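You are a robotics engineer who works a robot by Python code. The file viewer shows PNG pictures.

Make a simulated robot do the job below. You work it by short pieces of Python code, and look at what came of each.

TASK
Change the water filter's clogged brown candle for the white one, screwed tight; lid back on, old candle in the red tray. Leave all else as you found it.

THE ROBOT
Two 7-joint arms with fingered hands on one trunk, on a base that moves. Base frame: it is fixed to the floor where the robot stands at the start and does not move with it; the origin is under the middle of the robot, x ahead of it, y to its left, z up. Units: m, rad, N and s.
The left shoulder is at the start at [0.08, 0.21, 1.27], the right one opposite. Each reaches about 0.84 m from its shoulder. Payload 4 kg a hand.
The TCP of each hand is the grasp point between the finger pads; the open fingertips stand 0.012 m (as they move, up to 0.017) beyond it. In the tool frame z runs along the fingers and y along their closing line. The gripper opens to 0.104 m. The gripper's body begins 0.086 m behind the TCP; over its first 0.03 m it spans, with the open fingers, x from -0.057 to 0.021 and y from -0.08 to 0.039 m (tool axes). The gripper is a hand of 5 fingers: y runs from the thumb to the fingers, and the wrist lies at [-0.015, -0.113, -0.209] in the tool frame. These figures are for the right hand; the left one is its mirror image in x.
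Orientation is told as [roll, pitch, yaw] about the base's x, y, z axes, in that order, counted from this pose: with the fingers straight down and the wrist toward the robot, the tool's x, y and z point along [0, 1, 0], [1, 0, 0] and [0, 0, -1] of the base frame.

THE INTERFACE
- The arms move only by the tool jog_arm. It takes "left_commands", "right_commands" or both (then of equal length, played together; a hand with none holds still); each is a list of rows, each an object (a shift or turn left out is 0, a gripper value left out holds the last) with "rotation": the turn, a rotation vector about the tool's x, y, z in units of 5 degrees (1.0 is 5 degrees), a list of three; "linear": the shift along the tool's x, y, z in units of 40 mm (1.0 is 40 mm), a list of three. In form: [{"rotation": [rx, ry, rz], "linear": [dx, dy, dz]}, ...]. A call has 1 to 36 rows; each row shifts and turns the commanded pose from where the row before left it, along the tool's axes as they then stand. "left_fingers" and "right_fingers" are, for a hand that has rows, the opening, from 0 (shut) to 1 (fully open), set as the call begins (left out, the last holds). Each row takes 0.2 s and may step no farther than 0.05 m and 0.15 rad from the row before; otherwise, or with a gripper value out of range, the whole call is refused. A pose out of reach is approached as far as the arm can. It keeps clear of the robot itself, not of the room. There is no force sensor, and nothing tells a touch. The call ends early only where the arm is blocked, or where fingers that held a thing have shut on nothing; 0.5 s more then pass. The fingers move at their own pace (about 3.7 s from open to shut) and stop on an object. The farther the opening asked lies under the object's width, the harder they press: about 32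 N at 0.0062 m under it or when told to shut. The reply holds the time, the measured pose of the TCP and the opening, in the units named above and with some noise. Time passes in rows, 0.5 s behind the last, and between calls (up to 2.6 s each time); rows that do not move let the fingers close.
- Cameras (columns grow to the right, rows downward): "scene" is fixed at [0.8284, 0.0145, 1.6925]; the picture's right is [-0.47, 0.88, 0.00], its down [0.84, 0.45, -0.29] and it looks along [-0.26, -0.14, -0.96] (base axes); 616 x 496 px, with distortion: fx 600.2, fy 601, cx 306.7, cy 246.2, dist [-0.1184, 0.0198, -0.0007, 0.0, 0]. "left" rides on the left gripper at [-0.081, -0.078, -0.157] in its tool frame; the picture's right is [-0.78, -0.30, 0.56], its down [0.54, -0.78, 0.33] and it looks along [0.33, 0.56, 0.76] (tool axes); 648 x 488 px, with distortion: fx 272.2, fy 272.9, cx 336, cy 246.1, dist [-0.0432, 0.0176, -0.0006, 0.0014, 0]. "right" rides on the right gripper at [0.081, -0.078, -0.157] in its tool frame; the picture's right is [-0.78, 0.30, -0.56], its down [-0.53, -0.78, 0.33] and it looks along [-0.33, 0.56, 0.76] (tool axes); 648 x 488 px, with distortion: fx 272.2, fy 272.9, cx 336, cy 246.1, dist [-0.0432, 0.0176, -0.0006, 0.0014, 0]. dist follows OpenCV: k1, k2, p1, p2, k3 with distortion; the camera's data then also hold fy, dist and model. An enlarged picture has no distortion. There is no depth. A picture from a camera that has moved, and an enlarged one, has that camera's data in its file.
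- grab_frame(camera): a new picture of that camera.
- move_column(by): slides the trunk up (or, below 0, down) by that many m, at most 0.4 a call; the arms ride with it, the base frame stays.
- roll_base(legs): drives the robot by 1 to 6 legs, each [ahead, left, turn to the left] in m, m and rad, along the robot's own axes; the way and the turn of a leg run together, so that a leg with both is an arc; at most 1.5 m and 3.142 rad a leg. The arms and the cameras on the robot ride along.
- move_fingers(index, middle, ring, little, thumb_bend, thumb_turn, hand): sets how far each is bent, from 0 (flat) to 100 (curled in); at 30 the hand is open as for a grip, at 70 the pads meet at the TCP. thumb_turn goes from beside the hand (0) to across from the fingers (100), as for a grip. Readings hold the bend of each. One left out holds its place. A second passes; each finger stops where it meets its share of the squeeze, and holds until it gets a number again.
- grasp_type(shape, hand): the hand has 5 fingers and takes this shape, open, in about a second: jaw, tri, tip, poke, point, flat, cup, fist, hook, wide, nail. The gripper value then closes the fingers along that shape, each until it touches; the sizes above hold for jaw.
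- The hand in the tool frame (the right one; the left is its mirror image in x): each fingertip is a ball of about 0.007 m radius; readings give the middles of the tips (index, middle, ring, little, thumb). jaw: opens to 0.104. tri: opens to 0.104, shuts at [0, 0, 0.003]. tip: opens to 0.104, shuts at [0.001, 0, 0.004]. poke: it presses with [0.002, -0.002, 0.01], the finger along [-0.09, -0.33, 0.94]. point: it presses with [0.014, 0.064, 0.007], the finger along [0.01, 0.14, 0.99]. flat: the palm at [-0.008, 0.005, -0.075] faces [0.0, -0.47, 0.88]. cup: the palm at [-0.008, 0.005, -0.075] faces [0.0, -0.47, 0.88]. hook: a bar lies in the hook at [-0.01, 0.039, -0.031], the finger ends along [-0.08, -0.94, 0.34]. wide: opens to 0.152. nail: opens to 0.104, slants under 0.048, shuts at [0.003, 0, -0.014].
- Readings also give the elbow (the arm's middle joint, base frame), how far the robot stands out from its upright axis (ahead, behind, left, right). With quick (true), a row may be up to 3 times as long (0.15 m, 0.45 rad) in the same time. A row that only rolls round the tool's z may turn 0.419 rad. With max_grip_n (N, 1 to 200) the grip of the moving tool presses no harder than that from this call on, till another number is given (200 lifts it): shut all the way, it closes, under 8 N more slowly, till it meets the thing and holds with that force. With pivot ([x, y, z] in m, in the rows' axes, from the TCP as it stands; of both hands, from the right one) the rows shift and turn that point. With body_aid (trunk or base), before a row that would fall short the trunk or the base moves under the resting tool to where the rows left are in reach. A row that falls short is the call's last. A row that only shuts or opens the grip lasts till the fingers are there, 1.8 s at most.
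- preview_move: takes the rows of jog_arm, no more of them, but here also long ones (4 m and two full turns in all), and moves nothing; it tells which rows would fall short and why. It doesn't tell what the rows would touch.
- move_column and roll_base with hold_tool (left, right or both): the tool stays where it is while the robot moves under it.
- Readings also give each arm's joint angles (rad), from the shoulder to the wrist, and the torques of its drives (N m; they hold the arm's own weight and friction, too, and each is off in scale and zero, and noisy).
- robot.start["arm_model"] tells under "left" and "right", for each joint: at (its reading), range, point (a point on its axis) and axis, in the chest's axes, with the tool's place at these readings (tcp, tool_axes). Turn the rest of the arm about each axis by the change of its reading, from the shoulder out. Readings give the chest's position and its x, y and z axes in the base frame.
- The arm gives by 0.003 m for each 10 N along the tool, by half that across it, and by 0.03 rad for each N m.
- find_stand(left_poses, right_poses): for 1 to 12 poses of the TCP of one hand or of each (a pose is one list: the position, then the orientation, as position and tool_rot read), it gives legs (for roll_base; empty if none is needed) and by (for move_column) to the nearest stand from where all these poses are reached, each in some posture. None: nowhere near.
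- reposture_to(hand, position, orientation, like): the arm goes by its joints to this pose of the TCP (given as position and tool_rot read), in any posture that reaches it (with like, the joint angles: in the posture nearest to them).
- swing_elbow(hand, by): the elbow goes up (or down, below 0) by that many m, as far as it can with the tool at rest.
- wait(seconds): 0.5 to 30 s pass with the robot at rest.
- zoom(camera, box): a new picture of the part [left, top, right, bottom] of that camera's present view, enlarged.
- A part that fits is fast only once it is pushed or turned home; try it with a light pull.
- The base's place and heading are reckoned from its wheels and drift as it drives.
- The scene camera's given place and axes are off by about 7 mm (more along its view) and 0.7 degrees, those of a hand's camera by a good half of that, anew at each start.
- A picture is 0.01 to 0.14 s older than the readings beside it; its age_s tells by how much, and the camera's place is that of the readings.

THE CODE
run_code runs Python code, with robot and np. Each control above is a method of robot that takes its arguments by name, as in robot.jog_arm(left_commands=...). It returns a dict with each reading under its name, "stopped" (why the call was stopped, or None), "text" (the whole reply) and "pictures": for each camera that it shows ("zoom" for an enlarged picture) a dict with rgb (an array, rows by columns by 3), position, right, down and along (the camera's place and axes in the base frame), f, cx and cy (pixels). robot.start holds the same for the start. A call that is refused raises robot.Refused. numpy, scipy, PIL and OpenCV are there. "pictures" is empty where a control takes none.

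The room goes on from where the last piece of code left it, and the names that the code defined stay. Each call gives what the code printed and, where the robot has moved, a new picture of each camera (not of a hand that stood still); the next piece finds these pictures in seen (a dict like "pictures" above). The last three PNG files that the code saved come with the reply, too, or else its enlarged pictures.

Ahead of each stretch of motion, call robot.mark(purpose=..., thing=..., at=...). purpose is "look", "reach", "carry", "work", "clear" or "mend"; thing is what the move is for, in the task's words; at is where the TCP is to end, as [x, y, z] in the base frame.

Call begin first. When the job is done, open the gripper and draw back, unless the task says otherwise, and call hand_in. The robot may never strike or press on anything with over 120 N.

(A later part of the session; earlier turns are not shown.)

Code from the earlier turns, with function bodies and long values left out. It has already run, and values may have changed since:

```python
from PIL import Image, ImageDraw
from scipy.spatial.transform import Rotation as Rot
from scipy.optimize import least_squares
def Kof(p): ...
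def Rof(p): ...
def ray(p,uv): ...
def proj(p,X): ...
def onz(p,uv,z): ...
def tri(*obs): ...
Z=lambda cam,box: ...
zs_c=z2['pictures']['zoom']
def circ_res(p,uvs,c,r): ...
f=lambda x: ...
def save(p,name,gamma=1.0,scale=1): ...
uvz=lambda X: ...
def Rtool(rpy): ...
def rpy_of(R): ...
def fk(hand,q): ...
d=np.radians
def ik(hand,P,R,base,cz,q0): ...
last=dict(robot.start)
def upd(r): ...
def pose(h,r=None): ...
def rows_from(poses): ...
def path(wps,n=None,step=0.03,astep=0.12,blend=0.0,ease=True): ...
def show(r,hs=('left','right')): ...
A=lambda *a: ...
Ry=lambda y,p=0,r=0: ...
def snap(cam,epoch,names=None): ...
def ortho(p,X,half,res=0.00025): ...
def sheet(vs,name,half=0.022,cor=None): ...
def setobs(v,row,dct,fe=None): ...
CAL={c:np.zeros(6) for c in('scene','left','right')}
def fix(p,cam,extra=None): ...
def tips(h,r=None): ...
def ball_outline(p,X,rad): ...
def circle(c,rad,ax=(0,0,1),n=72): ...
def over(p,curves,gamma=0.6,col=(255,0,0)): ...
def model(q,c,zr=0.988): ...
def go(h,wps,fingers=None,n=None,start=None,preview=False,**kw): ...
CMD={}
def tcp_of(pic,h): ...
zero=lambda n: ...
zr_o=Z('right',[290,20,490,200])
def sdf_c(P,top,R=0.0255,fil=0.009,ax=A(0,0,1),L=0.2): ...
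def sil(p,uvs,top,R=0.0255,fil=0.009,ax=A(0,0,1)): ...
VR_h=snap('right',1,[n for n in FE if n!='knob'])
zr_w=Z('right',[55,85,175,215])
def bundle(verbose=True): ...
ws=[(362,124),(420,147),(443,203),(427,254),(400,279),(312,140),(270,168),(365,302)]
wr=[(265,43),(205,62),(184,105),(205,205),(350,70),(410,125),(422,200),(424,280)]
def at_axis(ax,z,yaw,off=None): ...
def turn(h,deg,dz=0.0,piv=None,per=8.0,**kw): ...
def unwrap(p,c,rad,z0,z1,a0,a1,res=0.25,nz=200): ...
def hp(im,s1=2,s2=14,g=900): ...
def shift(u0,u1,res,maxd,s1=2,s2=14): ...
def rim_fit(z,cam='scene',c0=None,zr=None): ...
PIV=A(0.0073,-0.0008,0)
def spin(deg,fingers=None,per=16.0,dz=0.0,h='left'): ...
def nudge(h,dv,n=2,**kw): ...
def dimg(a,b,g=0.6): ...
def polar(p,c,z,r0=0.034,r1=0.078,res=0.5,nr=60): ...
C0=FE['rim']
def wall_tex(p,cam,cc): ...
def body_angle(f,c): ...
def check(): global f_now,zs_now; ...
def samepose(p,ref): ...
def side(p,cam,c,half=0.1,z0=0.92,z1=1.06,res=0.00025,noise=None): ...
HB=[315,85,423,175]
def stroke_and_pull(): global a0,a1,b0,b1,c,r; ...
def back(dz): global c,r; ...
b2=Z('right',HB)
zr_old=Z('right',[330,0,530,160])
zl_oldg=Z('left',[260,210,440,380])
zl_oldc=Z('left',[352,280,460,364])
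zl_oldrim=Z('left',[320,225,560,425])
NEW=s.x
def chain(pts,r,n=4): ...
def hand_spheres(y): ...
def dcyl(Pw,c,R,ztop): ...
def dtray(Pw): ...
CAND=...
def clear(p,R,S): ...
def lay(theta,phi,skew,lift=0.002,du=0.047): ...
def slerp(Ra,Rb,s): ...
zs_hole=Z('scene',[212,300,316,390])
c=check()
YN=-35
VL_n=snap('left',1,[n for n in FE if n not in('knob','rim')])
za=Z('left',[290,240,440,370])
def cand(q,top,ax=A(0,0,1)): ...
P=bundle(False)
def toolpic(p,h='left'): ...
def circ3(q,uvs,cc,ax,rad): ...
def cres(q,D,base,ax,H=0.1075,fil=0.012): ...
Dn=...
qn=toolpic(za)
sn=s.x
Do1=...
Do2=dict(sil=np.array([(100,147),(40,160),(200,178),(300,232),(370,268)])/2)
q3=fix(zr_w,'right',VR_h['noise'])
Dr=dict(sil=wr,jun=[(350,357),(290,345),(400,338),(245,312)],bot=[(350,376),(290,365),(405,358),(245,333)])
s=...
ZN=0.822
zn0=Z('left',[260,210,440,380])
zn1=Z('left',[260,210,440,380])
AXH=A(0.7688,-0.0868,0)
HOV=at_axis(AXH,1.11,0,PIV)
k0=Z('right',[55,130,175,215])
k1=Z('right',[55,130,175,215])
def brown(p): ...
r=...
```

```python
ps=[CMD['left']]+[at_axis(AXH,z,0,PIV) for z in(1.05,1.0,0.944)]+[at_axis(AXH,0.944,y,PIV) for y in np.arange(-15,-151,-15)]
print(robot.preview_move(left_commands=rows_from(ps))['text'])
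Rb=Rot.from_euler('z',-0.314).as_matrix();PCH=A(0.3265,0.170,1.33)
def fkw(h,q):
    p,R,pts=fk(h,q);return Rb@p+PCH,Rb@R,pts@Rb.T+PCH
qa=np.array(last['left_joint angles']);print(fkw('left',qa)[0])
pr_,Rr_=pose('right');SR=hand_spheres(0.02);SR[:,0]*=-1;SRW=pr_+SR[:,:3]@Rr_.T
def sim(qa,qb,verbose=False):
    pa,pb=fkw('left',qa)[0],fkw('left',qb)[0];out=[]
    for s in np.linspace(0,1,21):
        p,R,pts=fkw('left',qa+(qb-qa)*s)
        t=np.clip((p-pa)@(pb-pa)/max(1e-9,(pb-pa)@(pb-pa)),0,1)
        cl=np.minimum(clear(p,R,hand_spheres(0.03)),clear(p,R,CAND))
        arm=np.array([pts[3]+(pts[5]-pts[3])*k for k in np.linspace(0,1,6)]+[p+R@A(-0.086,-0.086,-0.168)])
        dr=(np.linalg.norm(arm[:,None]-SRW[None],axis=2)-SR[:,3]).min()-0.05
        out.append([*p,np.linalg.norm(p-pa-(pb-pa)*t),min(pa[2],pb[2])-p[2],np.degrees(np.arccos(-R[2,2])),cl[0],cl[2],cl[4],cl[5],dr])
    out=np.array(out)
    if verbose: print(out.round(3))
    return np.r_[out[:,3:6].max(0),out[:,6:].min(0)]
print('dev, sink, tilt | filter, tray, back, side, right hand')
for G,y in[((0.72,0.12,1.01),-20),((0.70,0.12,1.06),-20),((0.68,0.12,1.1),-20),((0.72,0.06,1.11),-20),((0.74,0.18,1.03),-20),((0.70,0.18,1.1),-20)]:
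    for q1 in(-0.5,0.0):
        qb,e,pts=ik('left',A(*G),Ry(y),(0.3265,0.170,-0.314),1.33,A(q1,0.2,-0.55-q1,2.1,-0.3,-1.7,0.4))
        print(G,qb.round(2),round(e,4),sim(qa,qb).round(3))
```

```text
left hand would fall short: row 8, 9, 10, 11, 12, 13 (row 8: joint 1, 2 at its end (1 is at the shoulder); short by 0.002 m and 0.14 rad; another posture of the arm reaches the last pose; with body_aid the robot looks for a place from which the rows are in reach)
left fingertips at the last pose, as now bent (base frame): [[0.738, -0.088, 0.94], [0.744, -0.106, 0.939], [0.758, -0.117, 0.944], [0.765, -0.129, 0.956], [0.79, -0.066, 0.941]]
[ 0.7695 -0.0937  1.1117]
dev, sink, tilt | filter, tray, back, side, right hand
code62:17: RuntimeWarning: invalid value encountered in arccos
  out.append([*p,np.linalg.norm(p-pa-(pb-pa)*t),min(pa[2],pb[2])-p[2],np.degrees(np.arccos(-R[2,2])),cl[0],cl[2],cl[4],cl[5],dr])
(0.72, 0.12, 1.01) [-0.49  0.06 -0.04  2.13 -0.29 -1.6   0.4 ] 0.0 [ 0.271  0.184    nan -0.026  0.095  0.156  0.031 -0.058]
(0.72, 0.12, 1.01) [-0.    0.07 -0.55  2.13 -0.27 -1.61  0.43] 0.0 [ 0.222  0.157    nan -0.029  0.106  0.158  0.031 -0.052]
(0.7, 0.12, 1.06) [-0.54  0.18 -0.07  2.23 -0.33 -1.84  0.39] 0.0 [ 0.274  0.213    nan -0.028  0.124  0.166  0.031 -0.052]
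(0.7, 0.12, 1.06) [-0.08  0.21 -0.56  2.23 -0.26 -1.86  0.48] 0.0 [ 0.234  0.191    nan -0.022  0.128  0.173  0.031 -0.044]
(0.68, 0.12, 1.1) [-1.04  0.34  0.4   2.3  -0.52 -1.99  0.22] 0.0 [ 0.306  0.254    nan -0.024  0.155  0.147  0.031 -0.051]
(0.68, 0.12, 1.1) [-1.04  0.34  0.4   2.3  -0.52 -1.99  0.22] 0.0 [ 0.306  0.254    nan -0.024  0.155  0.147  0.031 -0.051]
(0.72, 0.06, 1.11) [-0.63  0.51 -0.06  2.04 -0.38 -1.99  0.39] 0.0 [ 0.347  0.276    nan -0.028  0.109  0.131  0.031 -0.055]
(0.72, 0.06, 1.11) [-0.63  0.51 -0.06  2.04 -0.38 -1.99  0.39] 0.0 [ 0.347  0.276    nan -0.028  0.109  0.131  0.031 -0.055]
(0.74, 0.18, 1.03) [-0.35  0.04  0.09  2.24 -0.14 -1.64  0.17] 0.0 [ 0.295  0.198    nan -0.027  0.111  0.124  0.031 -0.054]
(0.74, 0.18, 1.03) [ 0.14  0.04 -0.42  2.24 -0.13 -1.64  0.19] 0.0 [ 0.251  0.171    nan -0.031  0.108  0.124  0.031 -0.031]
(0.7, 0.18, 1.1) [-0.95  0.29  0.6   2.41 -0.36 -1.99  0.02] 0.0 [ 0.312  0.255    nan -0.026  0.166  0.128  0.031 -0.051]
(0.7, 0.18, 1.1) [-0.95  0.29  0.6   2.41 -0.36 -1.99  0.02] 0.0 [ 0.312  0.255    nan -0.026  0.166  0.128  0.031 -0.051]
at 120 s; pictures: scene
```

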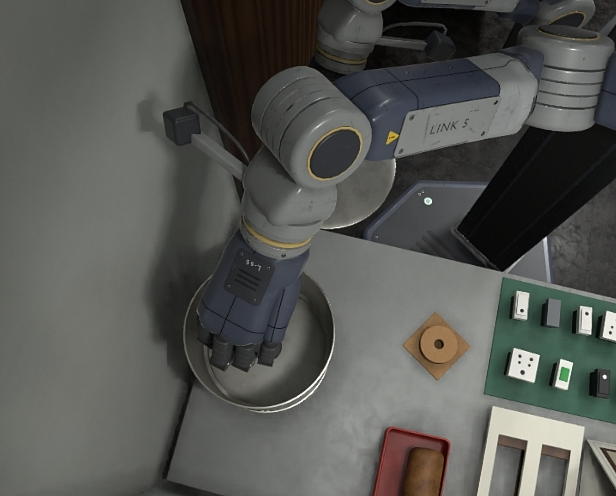

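```python
def test(Ws,show_=False):
    ps=path([CMD['left']]+Ws+[HOV],blend=0.04,step=0.045,astep=0.14)
    if len(ps)>31: ps=path([CMD['left']]+Ws+[HOV],blend=0.04,n=30)
    cl=np.array([np.minimum(clear(p,R,hand_spheres(0.03)),clear(p,R,CAND)) for p,R in ps]).min(0)
    L=sum(np.linalg.norm(a[0]-b[0]) for a,b in zip(ps[:-1],ps[1:]))
    t=robot.preview_move(left_commands=rows_from(ps+[at_axis(AXH,0.944,y,PIV) for y in(0,-50,-100,-145)]))['text'].split('\n')[0]
    print([(w[0].round(2).tolist(),round(np.degrees(rpy_of(w[1]))[2])) for w in Ws],'n',len(ps)-1,'L',round(L,2),cl[[0,2,4]].round(3),t[:90])
for G,y in[((0.72,0.16,1.05),-20),((0.76,0.25,1.03),-10),((0.72,0.25,1.03),-40),((0.76,0.33,1.0),0),((0.70,0.33,1.0),-30),((0.66,0.16,1.0),-60),((0.66,0.14,1.0),-90)]:
    m=(A(0.74,0.05,1.11),Ry(y*0.5))
    test([m,(A(*G),Ry(y)),m])
```

```text
[([0.74, 0.05, 1.11], -10), ([0.72, 0.16, 1.05], -20), ([0.74, 0.05, 1.11], -10)] n 14 L 0.5 [0.023 0.211 0.149] left hand would fall short: row 17, 18 (row 17: joint 1 at its end (1 is at the shoulder);
[([0.74, 0.05, 1.11], -5), ([0.76, 0.25, 1.03], -10), ([0.74, 0.05, 1.11], -5)] n 18 L 0.68 [0.023 0.186 0.097] left hand would fall short: row 21, 22 (row 21: joint 1 at its end (1 is at the shoulder);
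[([0.74, 0.05, 1.11], -20), ([0.72, 0.25, 1.03], -40), ([0.74, 0.05, 1.11], -20)] n 18 L 0.68 [0.023 0.188 0.125] left hand would fall short: row 21, 22 (row 21: joint 1 at its end (1 is at the shoulder);
[([0.74, 0.05, 1.11], 0), ([0.76, 0.33, 1.0], 0), ([0.74, 0.05, 1.11], 0)] n 21 L 0.84 [0.023 0.181 0.082] every row is in reach
[([0.74, 0.05, 1.11], -15), ([0.7, 0.33, 1.0], -30), ([0.74, 0.05, 1.11], -15)] n 22 L 0.86 [0.023 0.187 0.124] every row is in reach
[([0.74, 0.05, 1.11], -30), ([0.66, 0.16, 1.0], -60), ([0.74, 0.05, 1.11], -30)] n 17 L 0.58 [0.023 0.186 0.157] left hand would fall short: row 20, 21 (row 20: joint 1 at its end (1 is at the shoulder);
[([0.74, 0.05, 1.11], -45), ([0.66, 0.14, 1.0], -90), ([0.74, 0.05, 1.11], -45)] n 24 L 0.59 [0.023 0.183 0.156] left hand would fall short: row 27, 28 (row 27: joint 1 at its end (1 is at the shoulder);
at 120 s; pictures: scene
```

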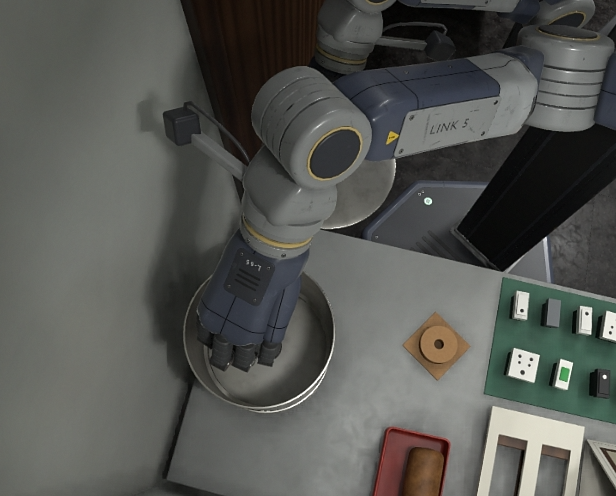

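```python
cands=[[(A(0.70,0.05,1.11),Ry(-8)),(A(0.68,0.2,1.02),Ry(-15)),(A(0.79,0.2,1.03),Ry(-15)),(A(0.79,0.06,1.11),Ry(-8))],
[(A(0.71,0.05,1.11),Ry(-8)),(A(0.70,0.27,1.02),Ry(-20)),(A(0.80,0.25,1.05),Ry(-20)),(A(0.79,0.06,1.11),Ry(-8))],
[(A(0.72,0.05,1.11),Ry(-20)),(A(0.69,0.22,1.03),Ry(-45)),(A(0.78,0.2,1.06),Ry(-45)),(A(0.78,0.06,1.11),Ry(-20))],
[(A(0.72,0.05,1.11),Ry(-10)),(A(0.70,0.30,1.03),Ry(-30)),(A(0.78,0.28,1.05),Ry(-30)),(A(0.78,0.06,1.11),Ry(-12))],
[(A(0.72,0.30,1.11),Ry(-30)),(A(0.79,0.28,1.11),Ry(-30))]]
for W in cands: test(W)
```

```text
[([0.7, 0.05, 1.11], -8), ([0.68, 0.2, 1.02], -15), ([0.79, 0.2, 1.03], -15), ([0.79, 0.06, 1.11], -8)] n 18 L 0.72 [0.023 0.174 0.08 ] every row is in reach
[([0.71, 0.05, 1.11], -8), ([0.7, 0.27, 1.02], -20), ([0.8, 0.25, 1.05], -20), ([0.79, 0.06, 1.11], -8)] n 20 L 0.82 [0.023 0.186 0.057] every row is in reach
[([0.72, 0.05, 1.11], -20), ([0.69, 0.22, 1.03], -45), ([0.78, 0.2, 1.06], -45), ([0.78, 0.06, 1.11], -20)] n 18 L 0.7 [0.023 0.19  0.085] every row is in reach
[([0.72, 0.05, 1.11], -10), ([0.7, 0.3, 1.03], -30), ([0.78, 0.28, 1.05], -30), ([0.78, 0.06, 1.11], -12)] n 21 L 0.84 [0.023 0.203 0.066] every row is in reach
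[([0.72, 0.3, 1.11], -30), ([0.79, 0.28, 1.11], -30)] n 20 L 0.81 [0.023 0.258 0.06 ] left hand would fall short: row 8, 9, 10, 11, 12, 13, 23, 24 (row 8: joint 1, 2 at its end
at 120 s; pictures: scene
```

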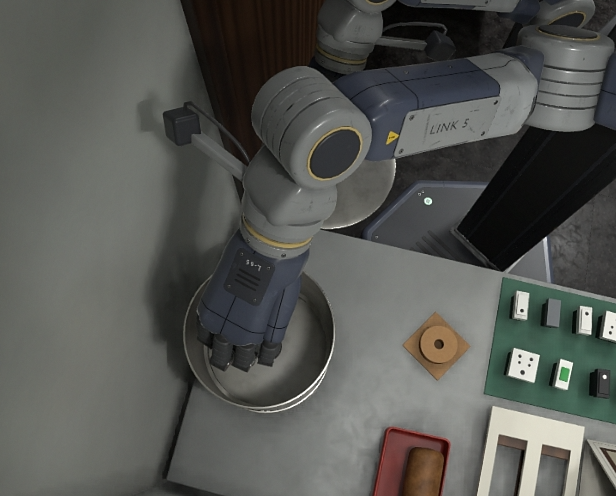

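```python
ps=path([CMD['left']]+cands[0]+[HOV],blend=0.04,step=0.036,astep=0.14)
pv=robot.preview_move(left_commands=rows_from(ps+[at_axis(AXH,0.944,y,PIV) for y in(0,-50,-100,-145)]))['text'];print(len(ps),pv[:60])
assert pv.startswith('every')
k=int(np.argmin([np.linalg.norm(p-A(0.79,0.18,1.04)) for p,R in ps]))
robot.mark(purpose='mend',thing='white candle',at=HOV[0].tolist())
r=upd(robot.jog_arm(left_commands=rows_from(ps[:k+1])));show(r,('left',));CMD['left']=ps[k];print(ps[k][0])
pv=robot.preview_move(left_commands=rows_from(ps[k:]+[at_axis(AXH,0.944,y,PIV) for y in(0,-50,-100,-145)]))['text'];print(pv[:100])
if pv.startswith('every') and r['stopped'] is None:
    robot.mark(purpose='carry',thing='white candle',at=at_axis(AXH,0.944,0,PIV)[0].tolist())
    r=upd(robot.jog_arm(left_commands=rows_from(ps[k:])));show(r,('left',));CMD['left']=ps[-1];print(r['left_fingertips'],HOV[0])
    zl_ng=Z('left',[260,210,440,380]);zl_nc=Z('left',[352,280,460,364]);zr_nc=Z('right',[370,35,478,119]);zr_n=Z('right',[330,0,530,160]);zl_nrim=Z('left',[320,225,560,425])
    Image.fromarray(np.vstack([np.hstack([over(zl_nc,[]),over(zr_nc,[])]),np.hstack([over(zl_ng,[]),dimg(zl_oldg,zl_ng)])])).save('b.png')
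    Image.fromarray(np.hstack([side(samepose(z,zr_o),'right',c,half=0.06,z0=1.0,z1=1.14) for z in(zr_old,zr_n)])).save('c.png')
```

```text
24 every row is in reach
left fingertips at the last pose, as n
t 123.8 stopped None
left [0.7871, 0.1788, 1.041] [  0.1  -0.2 -14.1] open 0.0358 bend [55.0, 51.0, 58.0, 59.0, 55.0, 100.0]
   q [1.852, -0.524, -1.848, 2.114, -0.454, -1.539, -0.232] tau [0.16, -8.14, -1.24, 4.9, 0.31, 1.62, 0.18] elbow [0.4393, 0.2039, 1.0676]
base [0.3247, 0.1699, -0.314] chest [0.3265, 0.1696, 1.3287]
[0.7879 0.1794 1.0416]
left hand would fall short: row 12, 13 (row 12: joint 1 at its end (1 is at the shoulder); short by
at 124 s; pictures: scene, left
```

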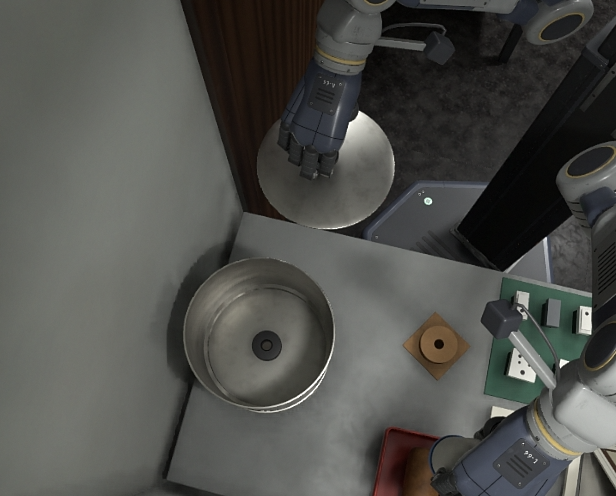

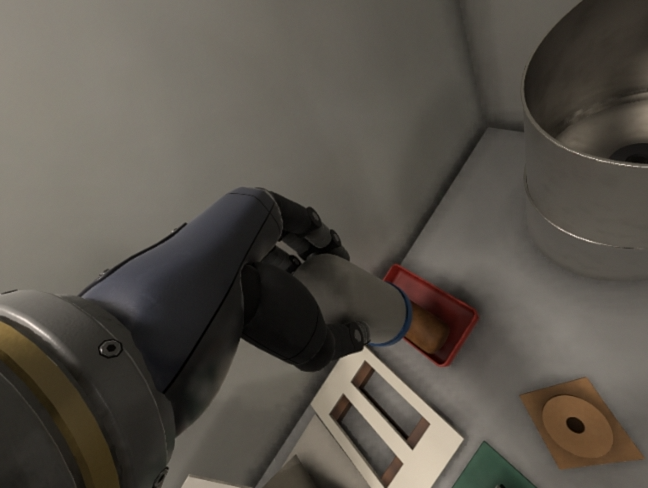

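```python
import warnings;warnings.filterwarnings('ignore')
qa=np.array(last['left_joint angles'])
def sim(qa,qb,verbose=False):
    pa,pb=fkw('left',qa)[0],fkw('left',qb)[0];out=[]
    for s in np.linspace(0,1,21):
        p,R,pts=fkw('left',qa+(qb-qa)*s)
        t=np.clip((p-pa)@(pb-pa)/max(1e-9,(pb-pa)@(pb-pa)),0,1)
        cl=np.minimum(clear(p,R,hand_spheres(0.03)),clear(p,R,CAND))
        arm=np.array([pts[3]+(pts[5]-pts[3])*k for k in np.linspace(0,1,6)]+[p+R@A(-0.086,-0.086,-0.168)])
        dr=(np.linalg.norm(arm[:,None]-SRW[None],axis=2)-SR[:,3]).min()-0.05
        out.append([*p,np.linalg.norm(p-pa-(pb-pa)*t),min(pa[2],pb[2])-p[2],np.degrees(np.arccos(np.clip(-R[2,2],-1,1))),cl[0],cl[2],cl[4],cl[5],dr])
    out=np.array(out)
    if verbose: print(out.round(3))
    return np.r_[out[:,3:6].max(0),out[:,6:].min(0)]
print('dev, sink, tilt | filter, tray, back, side, right hand')
for G,y in[((0.787,0.179,1.04),-14),((0.76,0.16,1.0),-14),((0.76,0.16,0.96),-14),((0.74,0.13,0.96),-20),((0.78,0.2,0.96),-20),((0.72,0.16,0.97),-20)]:
    for q1 in(-0.4,0.2,0.6):
        qb,e,pts=ik('left',A(*G),Ry(y),(0.3265,0.170,-0.314),1.33,A(q1,0.2,-0.35-q1,2.1,-0.3,-1.7,0.2))
        print(G,qb.round(2),round(e,4),sim(qa,qb).round(3))
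```

```text
dev, sink, tilt | filter, tray, back, side, right hand
(0.787, 0.179, 1.04) [-0.33  0.2   0.13  2.11 -0.19 -1.68  0.18] 0.0 [ 0.137  0.092 17.398  0.153  0.121  0.078  0.317  0.181]
(0.787, 0.179, 1.04) [ 0.22  0.22 -0.47  2.11 -0.11 -1.69  0.3 ] 0.0 [ 0.111  0.079 13.155  0.153  0.124  0.081  0.317  0.181]
(0.787, 0.179, 1.04) [ 0.54  0.29 -0.84  2.11 -0.04 -1.7   0.4 ] 0.0 [ 0.095  0.069 10.616  0.152  0.126  0.081  0.317  0.181]
(0.76, 0.16, 1.0) [-0.4   0.05  0.06  2.09 -0.24 -1.54  0.34] 0.0 [ 0.103  0.059 14.643  0.133  0.11   0.081  0.305  0.179]
(0.76, 0.16, 1.0) [ 0.19  0.06 -0.55  2.09 -0.22 -1.55  0.37] 0.0 [ 0.072  0.043 10.58   0.133  0.115  0.081  0.305  0.181]
(0.76, 0.16, 1.0) [ 0.57  0.09 -0.95  2.09 -0.2  -1.56  0.41] 0.0 [0.051 0.03  7.867 0.133 0.123 0.081 0.305 0.181]
(0.76, 0.16, 0.96) [-0.39 -0.04  0.05  2.01 -0.24 -1.38  0.38] 0.0 [ 0.085  0.037 13.27   0.132  0.087  0.081  0.305  0.174]
(0.76, 0.16, 0.96) [ 0.21 -0.04 -0.54  2.01 -0.26 -1.38  0.36] 0.0 [0.052 0.02  9.097 0.132 0.094 0.081 0.305 0.176]
(0.76, 0.16, 0.96) [ 0.61 -0.06 -0.92  2.01 -0.27 -1.37  0.33] 0.0 [0.03  0.008 6.207 0.132 0.102 0.081 0.305 0.176]
(0.74, 0.13, 0.96) [-0.44 -0.03  0.    2.01 -0.24 -1.38  0.38] 0.0 [ 0.086  0.036 12.957  0.096  0.09   0.081  0.294  0.148]
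(0.74, 0.13, 0.96) [ 0.16 -0.04 -0.59  2.01 -0.25 -1.38  0.36] 0.0 [0.052 0.019 8.763 0.096 0.101 0.081 0.294 0.148]
(0.74, 0.13, 0.96) [ 0.56 -0.06 -0.97  2.01 -0.27 -1.37  0.33] 0.0 [0.03  0.007 5.859 0.096 0.108 0.081 0.294 0.148]
(0.78, 0.2, 0.96) [-0.28 -0.05  0.18  2.03 -0.04 -1.34  0.07] 0.0 [ 0.085  0.039 12.741  0.144  0.087  0.08   0.317  0.181]
(0.78, 0.2, 0.96) [ 0.33 -0.06 -0.41  2.03 -0.05 -1.33  0.04] 0.0 [0.056 0.022 8.612 0.146 0.089 0.08  0.317 0.181]
(0.78, 0.2, 0.96) [ 0.72 -0.07 -0.78  2.03 -0.06 -1.33  0.  ] 0.0 [0.038 0.01  5.83  0.147 0.098 0.08  0.317 0.181]
(0.72, 0.16, 0.97) [-0.42 -0.14  0.01  2.14 -0.22 -1.39  0.34] 0.0 [ 0.061  0.033 11.571  0.126  0.11   0.081  0.315  0.156]
(0.72, 0.16, 0.97) [ 0.18 -0.17 -0.53  2.14 -0.25 -1.37  0.25] 0.0 [0.028 0.015 7.321 0.126 0.118 0.081 0.315 0.156]
(0.72, 0.16, 0.97) [ 0.55 -0.22 -0.84  2.14 -0.28 -1.35  0.16] 0.0 [0.009 0.004 4.665 0.126 0.123 0.081 0.315 0.156]
at 124 s; pictures: none, as the robot has not moved
```

```python
G=A(0.765,0.16,0.97)
qb,e,pts=ik('left',G,Ry(-14),(0.3265,0.170,-0.314),1.33,A(0.0,0.05,-0.35,2.05,-0.25,-1.45,0.35))
sm=sim(qa,qb);print(qb,e,sm)
if sm[1]<0.04:
    robot.mark(purpose='mend',thing='white candle',at=G.tolist())
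    r=upd(robot.reposture_to(hand='left',position=G.tolist(),orientation=[0,0,float(d(-14))],like=qb.tolist()));show(r);print(r['left_fingertips'])
    CMD['left']=(G,Ry(-14))
    W3=[(A(0.785,0.065,1.112),Ry(-8)),HOV]
    ps=path([CMD['left']]+W3,blend=0.04,step=0.033);print(np.array([clear(p,R,CAND)[0] for p,R in ps]).round(3))
    print(robot.preview_move(left_commands=rows_from(ps+[at_axis(AXH,0.944,y,PIV) for y in(0,-50,-100,-145)]))['text'][:150])
```

```text
[ 0.0119 -0.0023 -0.3381  2.0229 -0.2373 -1.4191  0.3582] 9.275592540562822e-08 [ 0.071   0.0325 11.0288  0.1326  0.0945  0.0808  0.3038  0.1788]
Traceback (most recent call last):
  File "code67", line 7, in <module>
    r=upd(robot.reposture_to(hand='left',position=G.tolist(),orientation=[0,0,float(d(-14))],like=qb.tolist()));show(r);print(r['left_fingertips'])
          ~~~~~~~~~~~~~~~~~~^^^^^^^^^^^^^^^^^^^^^^^^^^^^^^^^^^^^^^^^^^^^^^^^^^^^^^^^^^^^^^^^^^^^^^^^^^^^^^^^^^
Refused: it found no way there; nothing moved
at 124 s; pictures: scene
```

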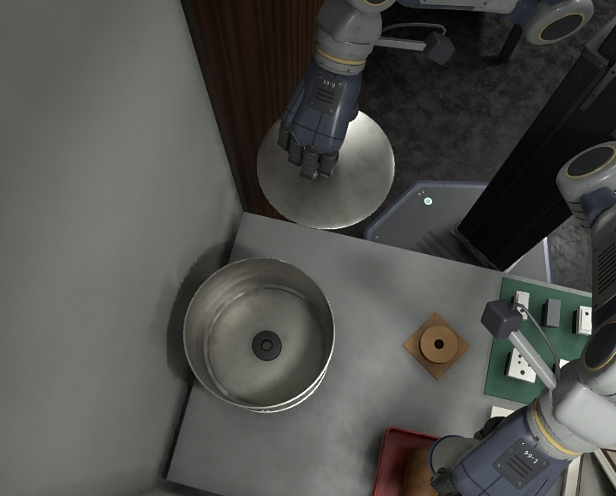

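```python
done=False
robot.mark(purpose='mend',thing='white candle',at=[0.74,0.17,0.97])
for G,q1 in[((0.765,0.16,0.97),0.3),((0.74,0.17,0.97),0.0),((0.74,0.17,0.97),0.3),((0.72,0.17,0.97),0.0),((0.72,0.17,0.97),0.3),((0.72,0.2,0.97),-0.2),((0.72,0.17,0.97),0.55)]:
    G=A(*G);qb,e,pts=ik('left',G,Ry(-14),(0.3265,0.170,-0.314),1.33,A(q1,-0.05,-0.35-q1,2.05,-0.25,-1.45,0.35))
    sm=sim(qa,qb);print(G,qb.round(2),sm.round(3))
    if sm[1]>0.04 or sm[3:].min()<0.07: continue
    try:
        robot.mark(purpose='mend',thing='white candle',at=G.tolist())
        r=upd(robot.reposture_to(hand='left',position=G.tolist(),orientation=[0,0,float(d(-14))],like=qb.tolist()));done=True;break
    except robot.Refused as ex: print('  ',ex)
if done:
    show(r);print(r['left_fingertips']);CMD['left']=(G,Ry(-14))
    W3=[(A(0.785,0.065,1.112),Ry(-8)),HOV]
    ps=path([CMD['left']]+W3,blend=0.04,step=0.033);print(np.array([clear(p,R,CAND)[0] for p,R in ps]).round(3))
    print(robot.preview_move(left_commands=rows_from(ps+[at_axis(AXH,0.944,y,PIV) for y in(0,-50,-100,-145)]))['text'][:150])
```

```text
[0.765 0.16  0.97 ] [ 0.31 -0.   -0.64  2.02 -0.24 -1.42  0.36] [0.054 0.024 8.911 0.133 0.1   0.081 0.304 0.18 ]
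   it found no way there; nothing moved
[0.74 0.17 0.97] [ 0.01 -0.1  -0.34  2.1  -0.27 -1.41  0.36] [0.049 0.025 9.713 0.14  0.106 0.081 0.315 0.171]
   it found no way there; nothing moved
[0.74 0.17 0.97] [ 0.31 -0.12 -0.62  2.1  -0.29 -1.4   0.32] [0.032 0.015 7.527 0.14  0.111 0.081 0.315 0.172]
   it found no way there; nothing moved
[0.72 0.17 0.97] [-0.02 -0.16 -0.36  2.15 -0.32 -1.4   0.39] [0.037 0.02  9.069 0.136 0.116 0.081 0.314 0.159]
   it found no way there; nothing moved
[0.72 0.17 0.97] [ 0.28 -0.19 -0.63  2.15 -0.34 -1.38  0.33] [0.02  0.011 6.843 0.136 0.12  0.081 0.314 0.159]
   it found no way there; nothing moved
[0.72 0.2  0.97] [-0.17 -0.23 -0.11  2.2  -0.23 -1.36  0.32] [0.043 0.025 9.893 0.138 0.116 0.081 0.316 0.165]
   it found no way there; nothing moved
[0.72 0.17 0.97] [ 0.52 -0.24 -0.82  2.15 -0.36 -1.36  0.26] [0.009 0.004 5.08  0.136 0.123 0.081 0.314 0.159]
t 127.6 stopped None
left [0.7199, 0.1705, 0.9706] [ -0.2   0.2 -13.9] open 0.0358 bend [54.0, 52.0, 58.0, 59.0, 55.0, 100.0]
   q [0.489, -0.225, -0.805, 2.15, -0.356, -1.37, 0.281] tau [0.27, 1.45, 0.0, 6.22, -0.32, 1.59, 0.17] elbow [0.3812, 0.3491, 1.0407]
right [0.5264, -0.1195, 0.991] [0.  0.1 5.3] open 0.0183 bend [62.0, 61.0, 67.0, 68.0, 61.0, 100.0]
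   q [0.365, -0.461, 0.143, 2.414, 0.546, -1.511, -0.789] tau [0.26, 0.13, -0.19, 6.18, 0.78, 0.65, -0.06] elbow [0.219, 0.046, 1.0684]
base [0.3247, 0.1699, -0.314] chest [0.3254, 0.1712, 1.3291]
[[-0.0069, 0.0275, 0.0041], [0.0092, 0.0308, 0.0048], [0.0281, 0.0236, -0.0002], [0.0417, 0.0241, -0.0121], [-0.0007, -0.0287, 0.0028]]
[0.148 0.138 0.119 0.1   0.082 0.065 0.053 0.043 0.028 0.024 0.024 0.023
 0.023]
every row is in reach
left fingertips at the last pose, as now bent (base frame): [[0.738, -0.091, 0.94], [0.744, -0.107, 0.939], [0.76, -0.118, 0.944
at 128 s; pictures: scene, left
```

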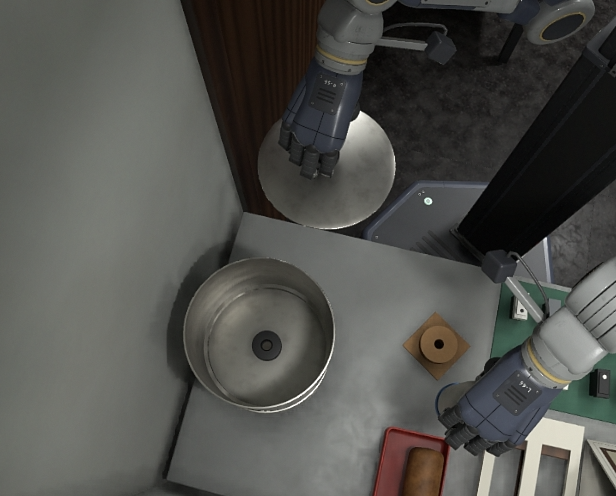

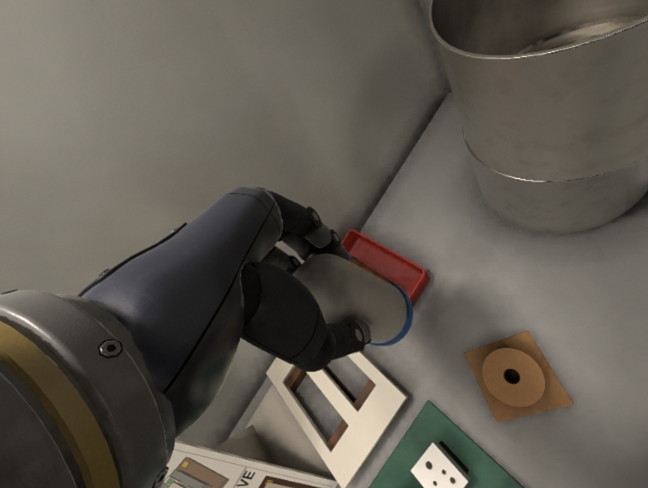

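```python
W3=[(A(0.815,0.19,1.05),Ry(-18)),(A(0.80,0.07,1.112),Ry(-12)),HOV]
ps=path([CMD['left']]+W3,blend=0.025,step=0.03)
k=int(np.argmin([np.linalg.norm(p-A(0.815,0.18,1.055)) for p,R in ps]))
robot.mark(purpose='carry',thing='white candle',at=at_axis(AXH,0.944,0,PIV)[0].tolist())
r=upd(robot.jog_arm(left_commands=rows_from(ps[:k+1])));show(r,('left',));CMD['left']=ps[k];print(ps[k][0])
if r['left_joint angles'][1]>0.1 and r['stopped'] is None:
    r=upd(robot.jog_arm(left_commands=rows_from(ps[k:])));show(r,('left',));CMD['left']=ps[-1];print(r['left_fingertips'],HOV[0])
    print(robot.preview_move(left_commands=rows_from([HOV]+[at_axis(AXH,0.944,y,PIV) for y in(0,-50,-100,-145)]))['text'][:100])
    zl_ng=Z('left',[260,210,440,380]);zl_nc=Z('left',[352,280,460,364]);zr_nc=Z('right',[370,35,478,119]);zr_n=Z('right',[330,0,530,160]);zl_nrim=Z('left',[320,225,560,425])
    Image.fromarray(np.vstack([np.hstack([over(zl_nc,[]),over(zr_nc,[])]),np.hstack([over(zl_ng,[]),dimg(zl_oldg,zl_ng)])])).save('b.png')
    Image.fromarray(np.hstack([side(samepose(z,zr_o),'right',c,half=0.06,z0=1.0,z1=1.14) for z in(zr_old,zr_n)])).save('c.png')
```

```text
t 129.1 stopped None
left [0.8088, 0.1817, 1.0502] [ -0.3   0.3 -17.9] open 0.0354 bend [54.0, 52.0, 58.0, 59.0, 55.0, 100.0]
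   q [0.494, 0.368, -0.731, 2.058, 0.08, -1.707, 0.318] tau [1.16, 9.64, 2.37, 5.21, -0.37, 1.56, 0.09] elbow [0.5553, 0.3768, 1.0428]
base [0.3247, 0.1699, -0.314] chest [0.3273, 0.1712, 1.3299]
[0.8105 0.1823 1.0505]
t 132.4 stopped None
left [0.7714, -0.0934, 1.1102] [-0.1  0.1 -0.1] open 0.0358 bend [55.0, 52.0, 58.0, 59.0, 55.0, 100.0]
   q [-0.469, 1.035, -0.661, 1.241, -0.047, -1.918, 1.21] tau [0.74, 21.69, 3.13, 4.52, -0.84, 0.67, 0.09] elbow [0.652, 0.1791, 1.1665]
base [0.3247, 0.1699, -0.314] chest [0.3271, 0.1703, 1.3305]
[[-0.0069, 0.0275, 0.0041], [0.0106, 0.0313, 0.0042], [0.0265, 0.0245, -0.0007], [0.0417, 0.0241, -0.0121], [-0.0007, -0.0287, 0.0028]] [ 0.7696 -0.0941  1.11  ]
every row is in reach
left fingertips at the last pose, as now bent (base frame): [[0.738, -0.091, 0
at 132 s; pictures: scene, left, b.png, c.png
```

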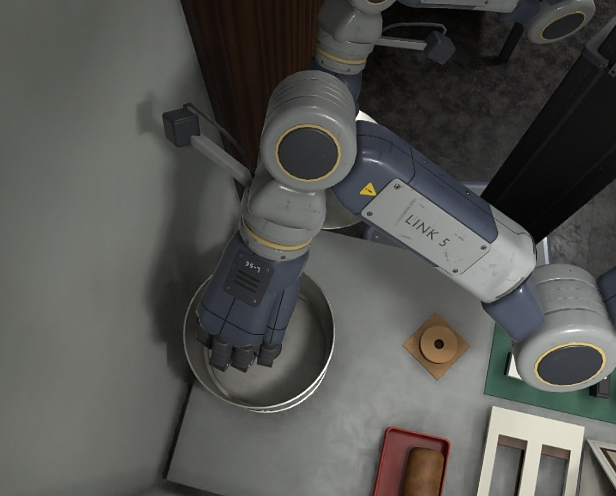

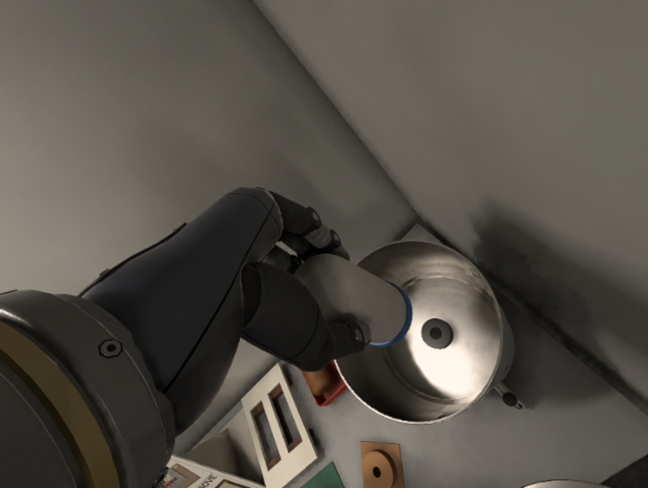

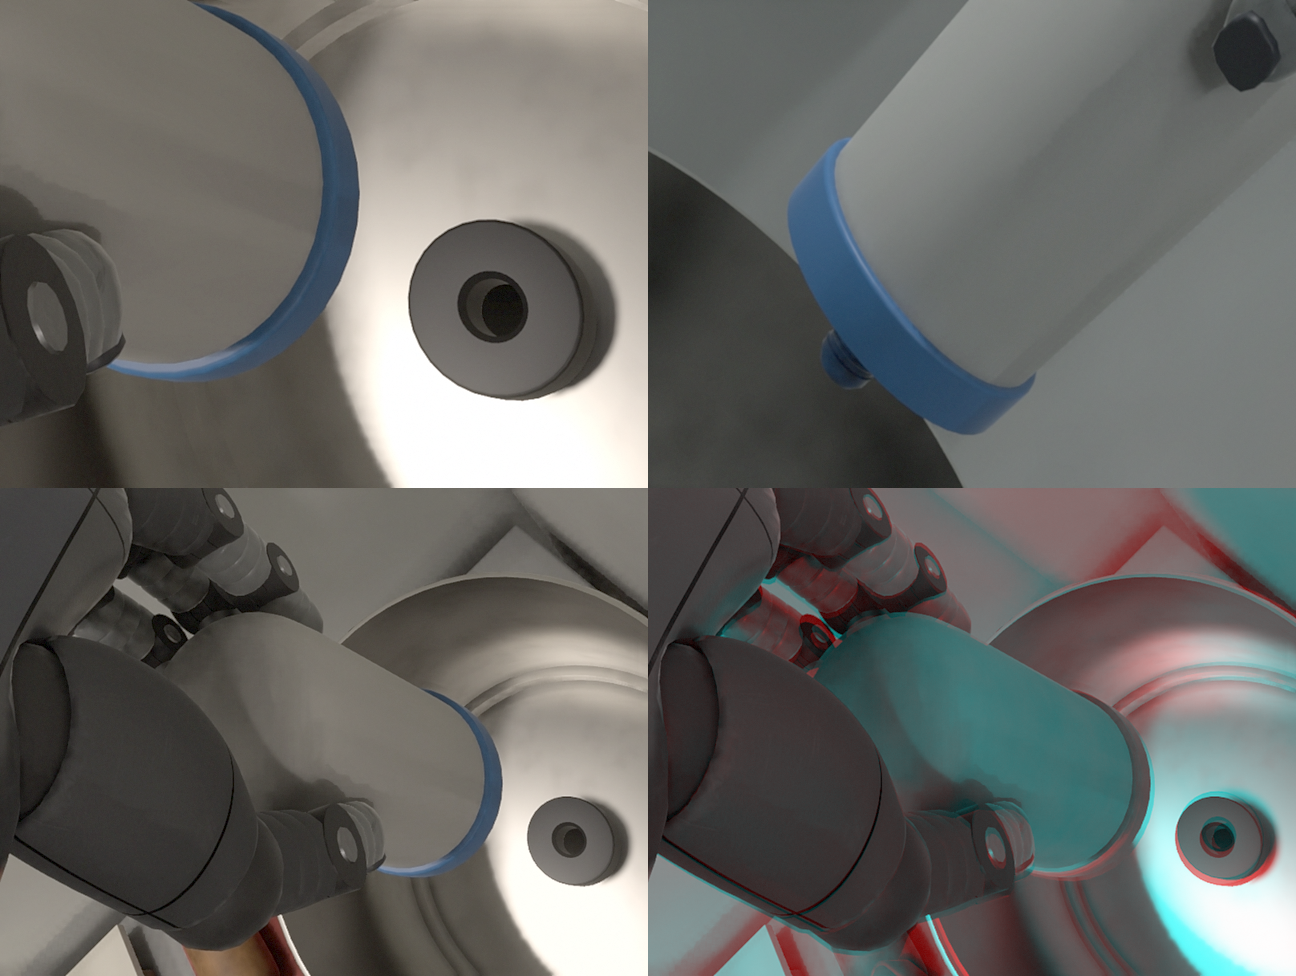

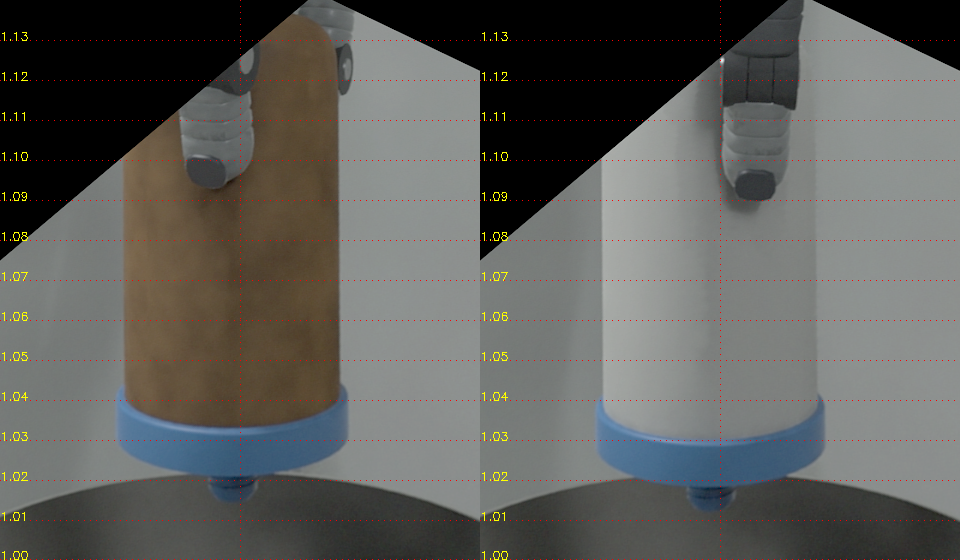

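```python
print(tri((fix(zs_hole,'scene'),(323.5,248)),(fix(zl_nc,'left'),(493,307)),(fix(zl_oldc,'left'),(496.5,295))))
ZH=0.861
for z,uv,cam in((zs_hole,(323.5,248),'scene'),(zl_nc,(493,307),'left'),(zl_oldc,(496.5,295),'left')): print(onz(fix(z,cam),uv,ZH))
Dn1=dict(bot=[(359,195),(342,112),(292,45),(225,6),(340,280),(290,344),(230,374),(180,381)],jun=[(322,190),(303,100),(250,32),(296,285),(240,338),(170,362)])
Dn2=dict(sil=[(250,124),(205,136),(300,135),(360,168),(420,200)])
def fit_tool(D1,z1,D2,z2,zb_):
    def f(x):
        ax=A(x[2],x[3],-1);ax/=np.linalg.norm(ax);b=A(x[0],x[1],zb_)
        return np.r_[cres(toolpic(z1),D1,b,ax,0.103,0.0115),cres(toolpic(z2),D2,b,ax,0.103,0.0115),x[2:]*0.01]
    s=least_squares(f,[0.005,0.001,0.001,0.001],x_scale=0.001,diff_step=1e-2);print(s.x,(s.fun*1e3).round(1));return s.x
xn=fit_tool(Dn1,zl_nc,Dn2,zl_ng,0.0795);xo=fit_tool(Do1,zl_oldc,Do2,zl_oldrim,0.0805)
for z,uv,x in((zl_nc,(493,307),xn),(zl_oldc,(496.5,295),xo)):
    pc,Rc=tcp_of(z,'left');h=onz(toolpic(z),uv,pc[2]-ZH);print('tcp',pc,np.degrees(rpy_of(Rc)),'hole in tool',h,'stem world',pc+Rc@A(x[0],x[1],0.095))
```

```text
(array([ 0.7685, -0.0879,  0.8557]), [0.0017, 0.001, 0.0009])
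[ 0.7678 -0.086   0.861 ]
[ 0.768  -0.0899  0.861 ]
[ 0.768  -0.0889  0.861 ]
[0.0048 0.0013 0.0108 0.0035] [-0.3 -0.5 -0.3  1.  -0.2 -0.1 -0.2  0.2  0.4 -0.1  0.1  0.9  0.3  0.1
 -0.   0.6  0.  -0.2 -0.2  0.1  0. ]
[ 0.0043  0.0001  0.0073 -0.0056] [-0.3 -0.3 -0.1  0.8 -0.2 -0.2 -0.   0.4  0.2  0.1  0.1  0.5  0.2  0.1
  0.1  0.2 -0.  -0.2 -0.1  0.1 -0.1]
tcp [ 0.7724 -0.0944  1.1097] [-0.1411  0.2339  0.0694] hole in tool [ 0.0051 -0.0033  0.2487] stem world [ 0.7733 -0.0899  1.0147]
tcp [ 0.7667 -0.0935  1.1143] [  0.1906   0.1007 -24.9839] hole in tool [ 0.0039 -0.0003  0.2533] stem world [ 0.7686 -0.0893  1.0193]
at 132 s; pictures: none, as the robot has not moved
```

```python
p,R=CMD['left'];tg=A(p[0]-0.0043,p[1]+0.0005,0.963)
robot.mark(purpose='carry',thing='white candle',at=[float(tg[0]),float(tg[1]),0.943])
r=go('left',[(tg,R)],start=CMD['left'],step=0.025);print(tg,r['left_fingertips'])
zr1=Z('right',HB);zl1=Z('left',[195,140,525,488]);zlc=Z('left',[352,280,460,364])
Image.fromarray(np.hstack([side(samepose(p_,zr_o),'right',C0,half=0.04,z0=0.91,z1=1.02,res=0.0002) for p_ in(b2,zr1)])).save('b.png')
save(zl1,'a.png',0.6,2);save(zlc,'c.png',0.5)
```

```text
t 134.3 stopped None
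left [0.7642, -0.0923, 0.9623] [-0.2  0.1 -0.1] open 0.0358 bend [55.0, 52.0, 58.0, 59.0, 55.0, 100.0]
   q [-0.459, 0.784, -0.74, 1.121, -0.133, -1.613, 1.367] tau [1.06, 19.01, 2.56, 5.51, -1.08, 0.39, 0.07] elbow [0.6161, 0.2164, 1.1048]
base [0.3247, 0.1699, -0.314] chest [0.3267, 0.1695, 1.3303]
[ 0.7653 -0.0936  0.963 ] [[-0.0069, 0.0275, 0.0041], [0.0106, 0.0313, 0.0042], [0.0265, 0.0245, -0.0007], [0.0417, 0.0241, -0.0121], [-0.0007, -0.0287, 0.0028]]
at 134 s; pictures: scene, left, b.png, a.png, c.png
```

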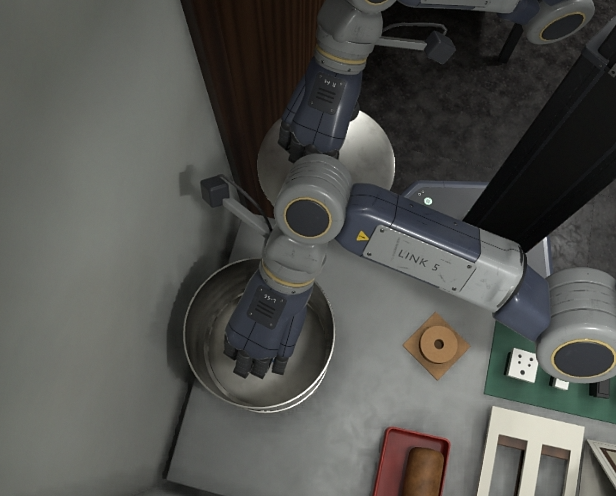

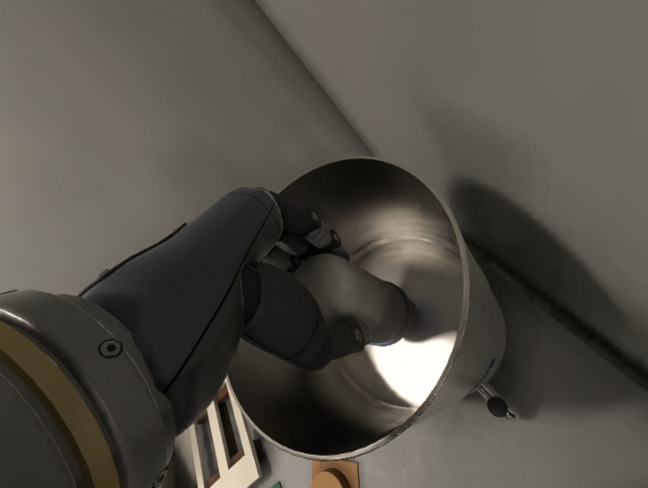

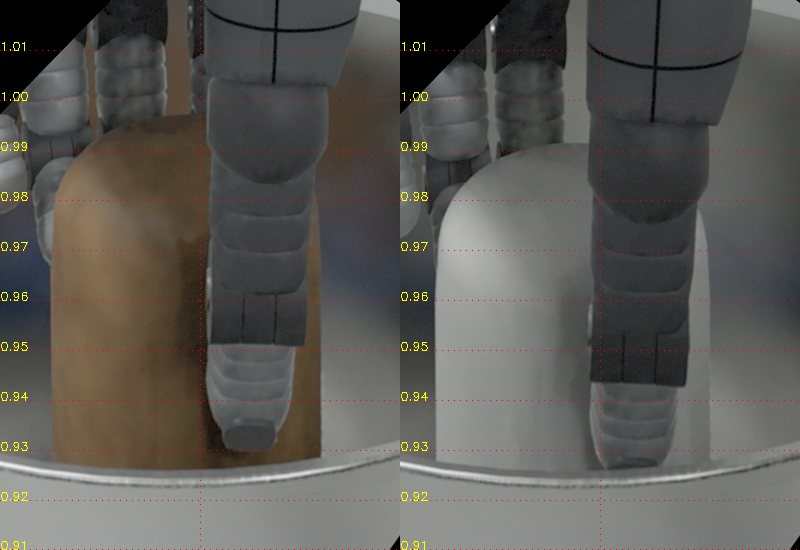

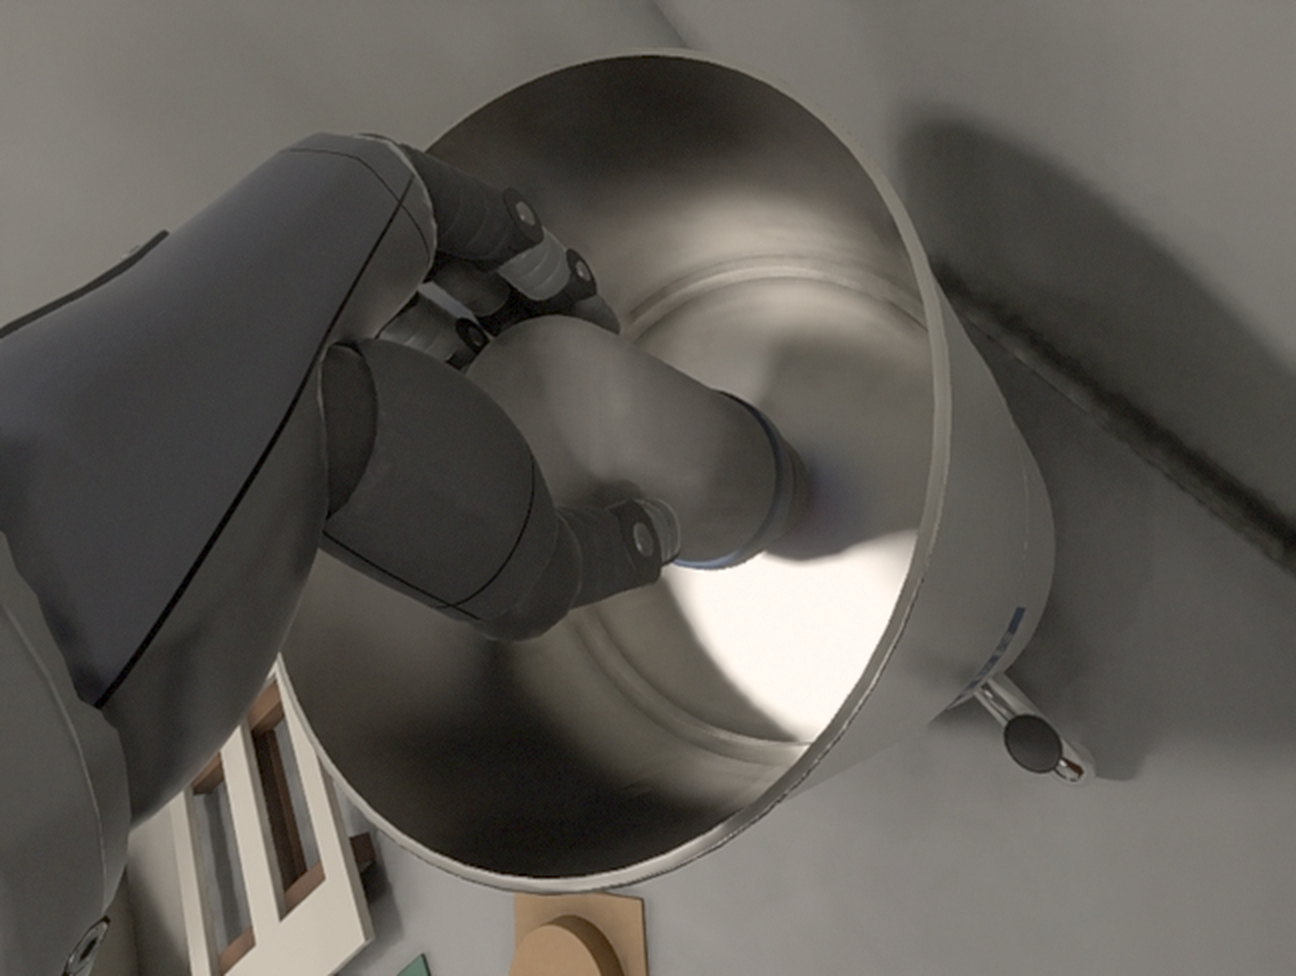

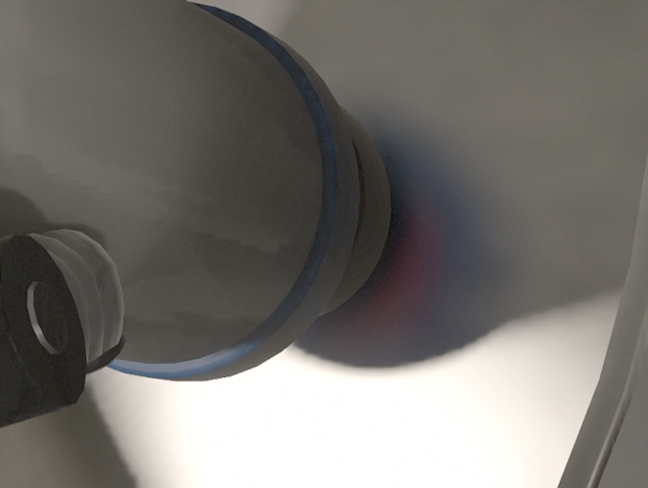

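```python
def rim_tool(z,pts,rad=0.0905):
    q=toolpic(z);s=least_squares(lambda x:circ_res(q,pts,x[:3],rad),[0.005,0,-0.03]);print('rim in tool',s.x,(s.fun*1e3).round(1));return s.x
rp1=np.array([(660,46),(780,78),(880,163),(938,280),(952,420),(930,565),(870,700),(790,798),(690,865),(560,891),(420,858),(320,765),(272,665),(430,145),(530,75)])/2-0.25
rim_tool(zl1,rp1)
rpo=np.array([(510,68),(660,93),(800,180),(890,300),(940,480),(930,620),(870,760),(740,890),(560,945),(380,915),(230,800),(148,655),(300,128)])/2-0.25
rim_tool(zl_oldrim,rpo)
# boss: size from the earlier view, then place from the present one
q=toolpic(zl_nc);h=onz(q,(493,307),0.2507);print('boss r',[np.linalg.norm(onz(q,uv,0.2507)-h).round(4) for uv in[(409,300),(490,220),(581,315),(505,397)]])
bb=[(591,325),(578,370),(540,397)];s=least_squares(lambda x:circ_res(q,bb,A(h[0],h[1],x[0]),0.0205),[0.258]);hb=s.x[0]-0.2507;print('boss h',hb)
pc,Rc=tcp_of(zlc,'left');print(pc,np.degrees(rpy_of(Rc)))
q=toolpic(zlc);zz=0.9625-0.859
s=least_squares(lambda x:np.r_[circ_res(q,[(345,109),(375,145),(390,205),(380,258),(355,295),(325,314)],A(*x,zz+hb),0.0205),circ_res(q,[(364,190),(354,142)],A(*x,zz),0.0205)],[0.005,0]);print('boss in tool',s.x,(s.fun*1e3).round(1))
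```

```text
rim in tool [ 0.0028  0.0034 -0.0271] [ 0.3 -0.   0.4  0.6  0.   0.   0.  -0.  -0.3 -1.2 -0.7  0.3  1.7 -1.4
  0.1]
rim in tool [-0.0146 -0.0134 -0.1538] [0. 0. 0. 0. 0. 0. 0. 0. 0. 0. 0. 0. 0.]
boss r [np.float64(0.0204), np.float64(0.0206), np.float64(0.0202), np.float64(0.0205)]
boss h 0.010655111888177915
[ 0.7653 -0.0932  0.9618] [-0.2051  0.1507 -0.0104]
boss in tool [0.0029 0.0029] [ 0.4  0.3  0.1  0.2  0.3 -0.  -0.7 -0.3]
at 134 s; pictures: none, as the robot has not moved
```

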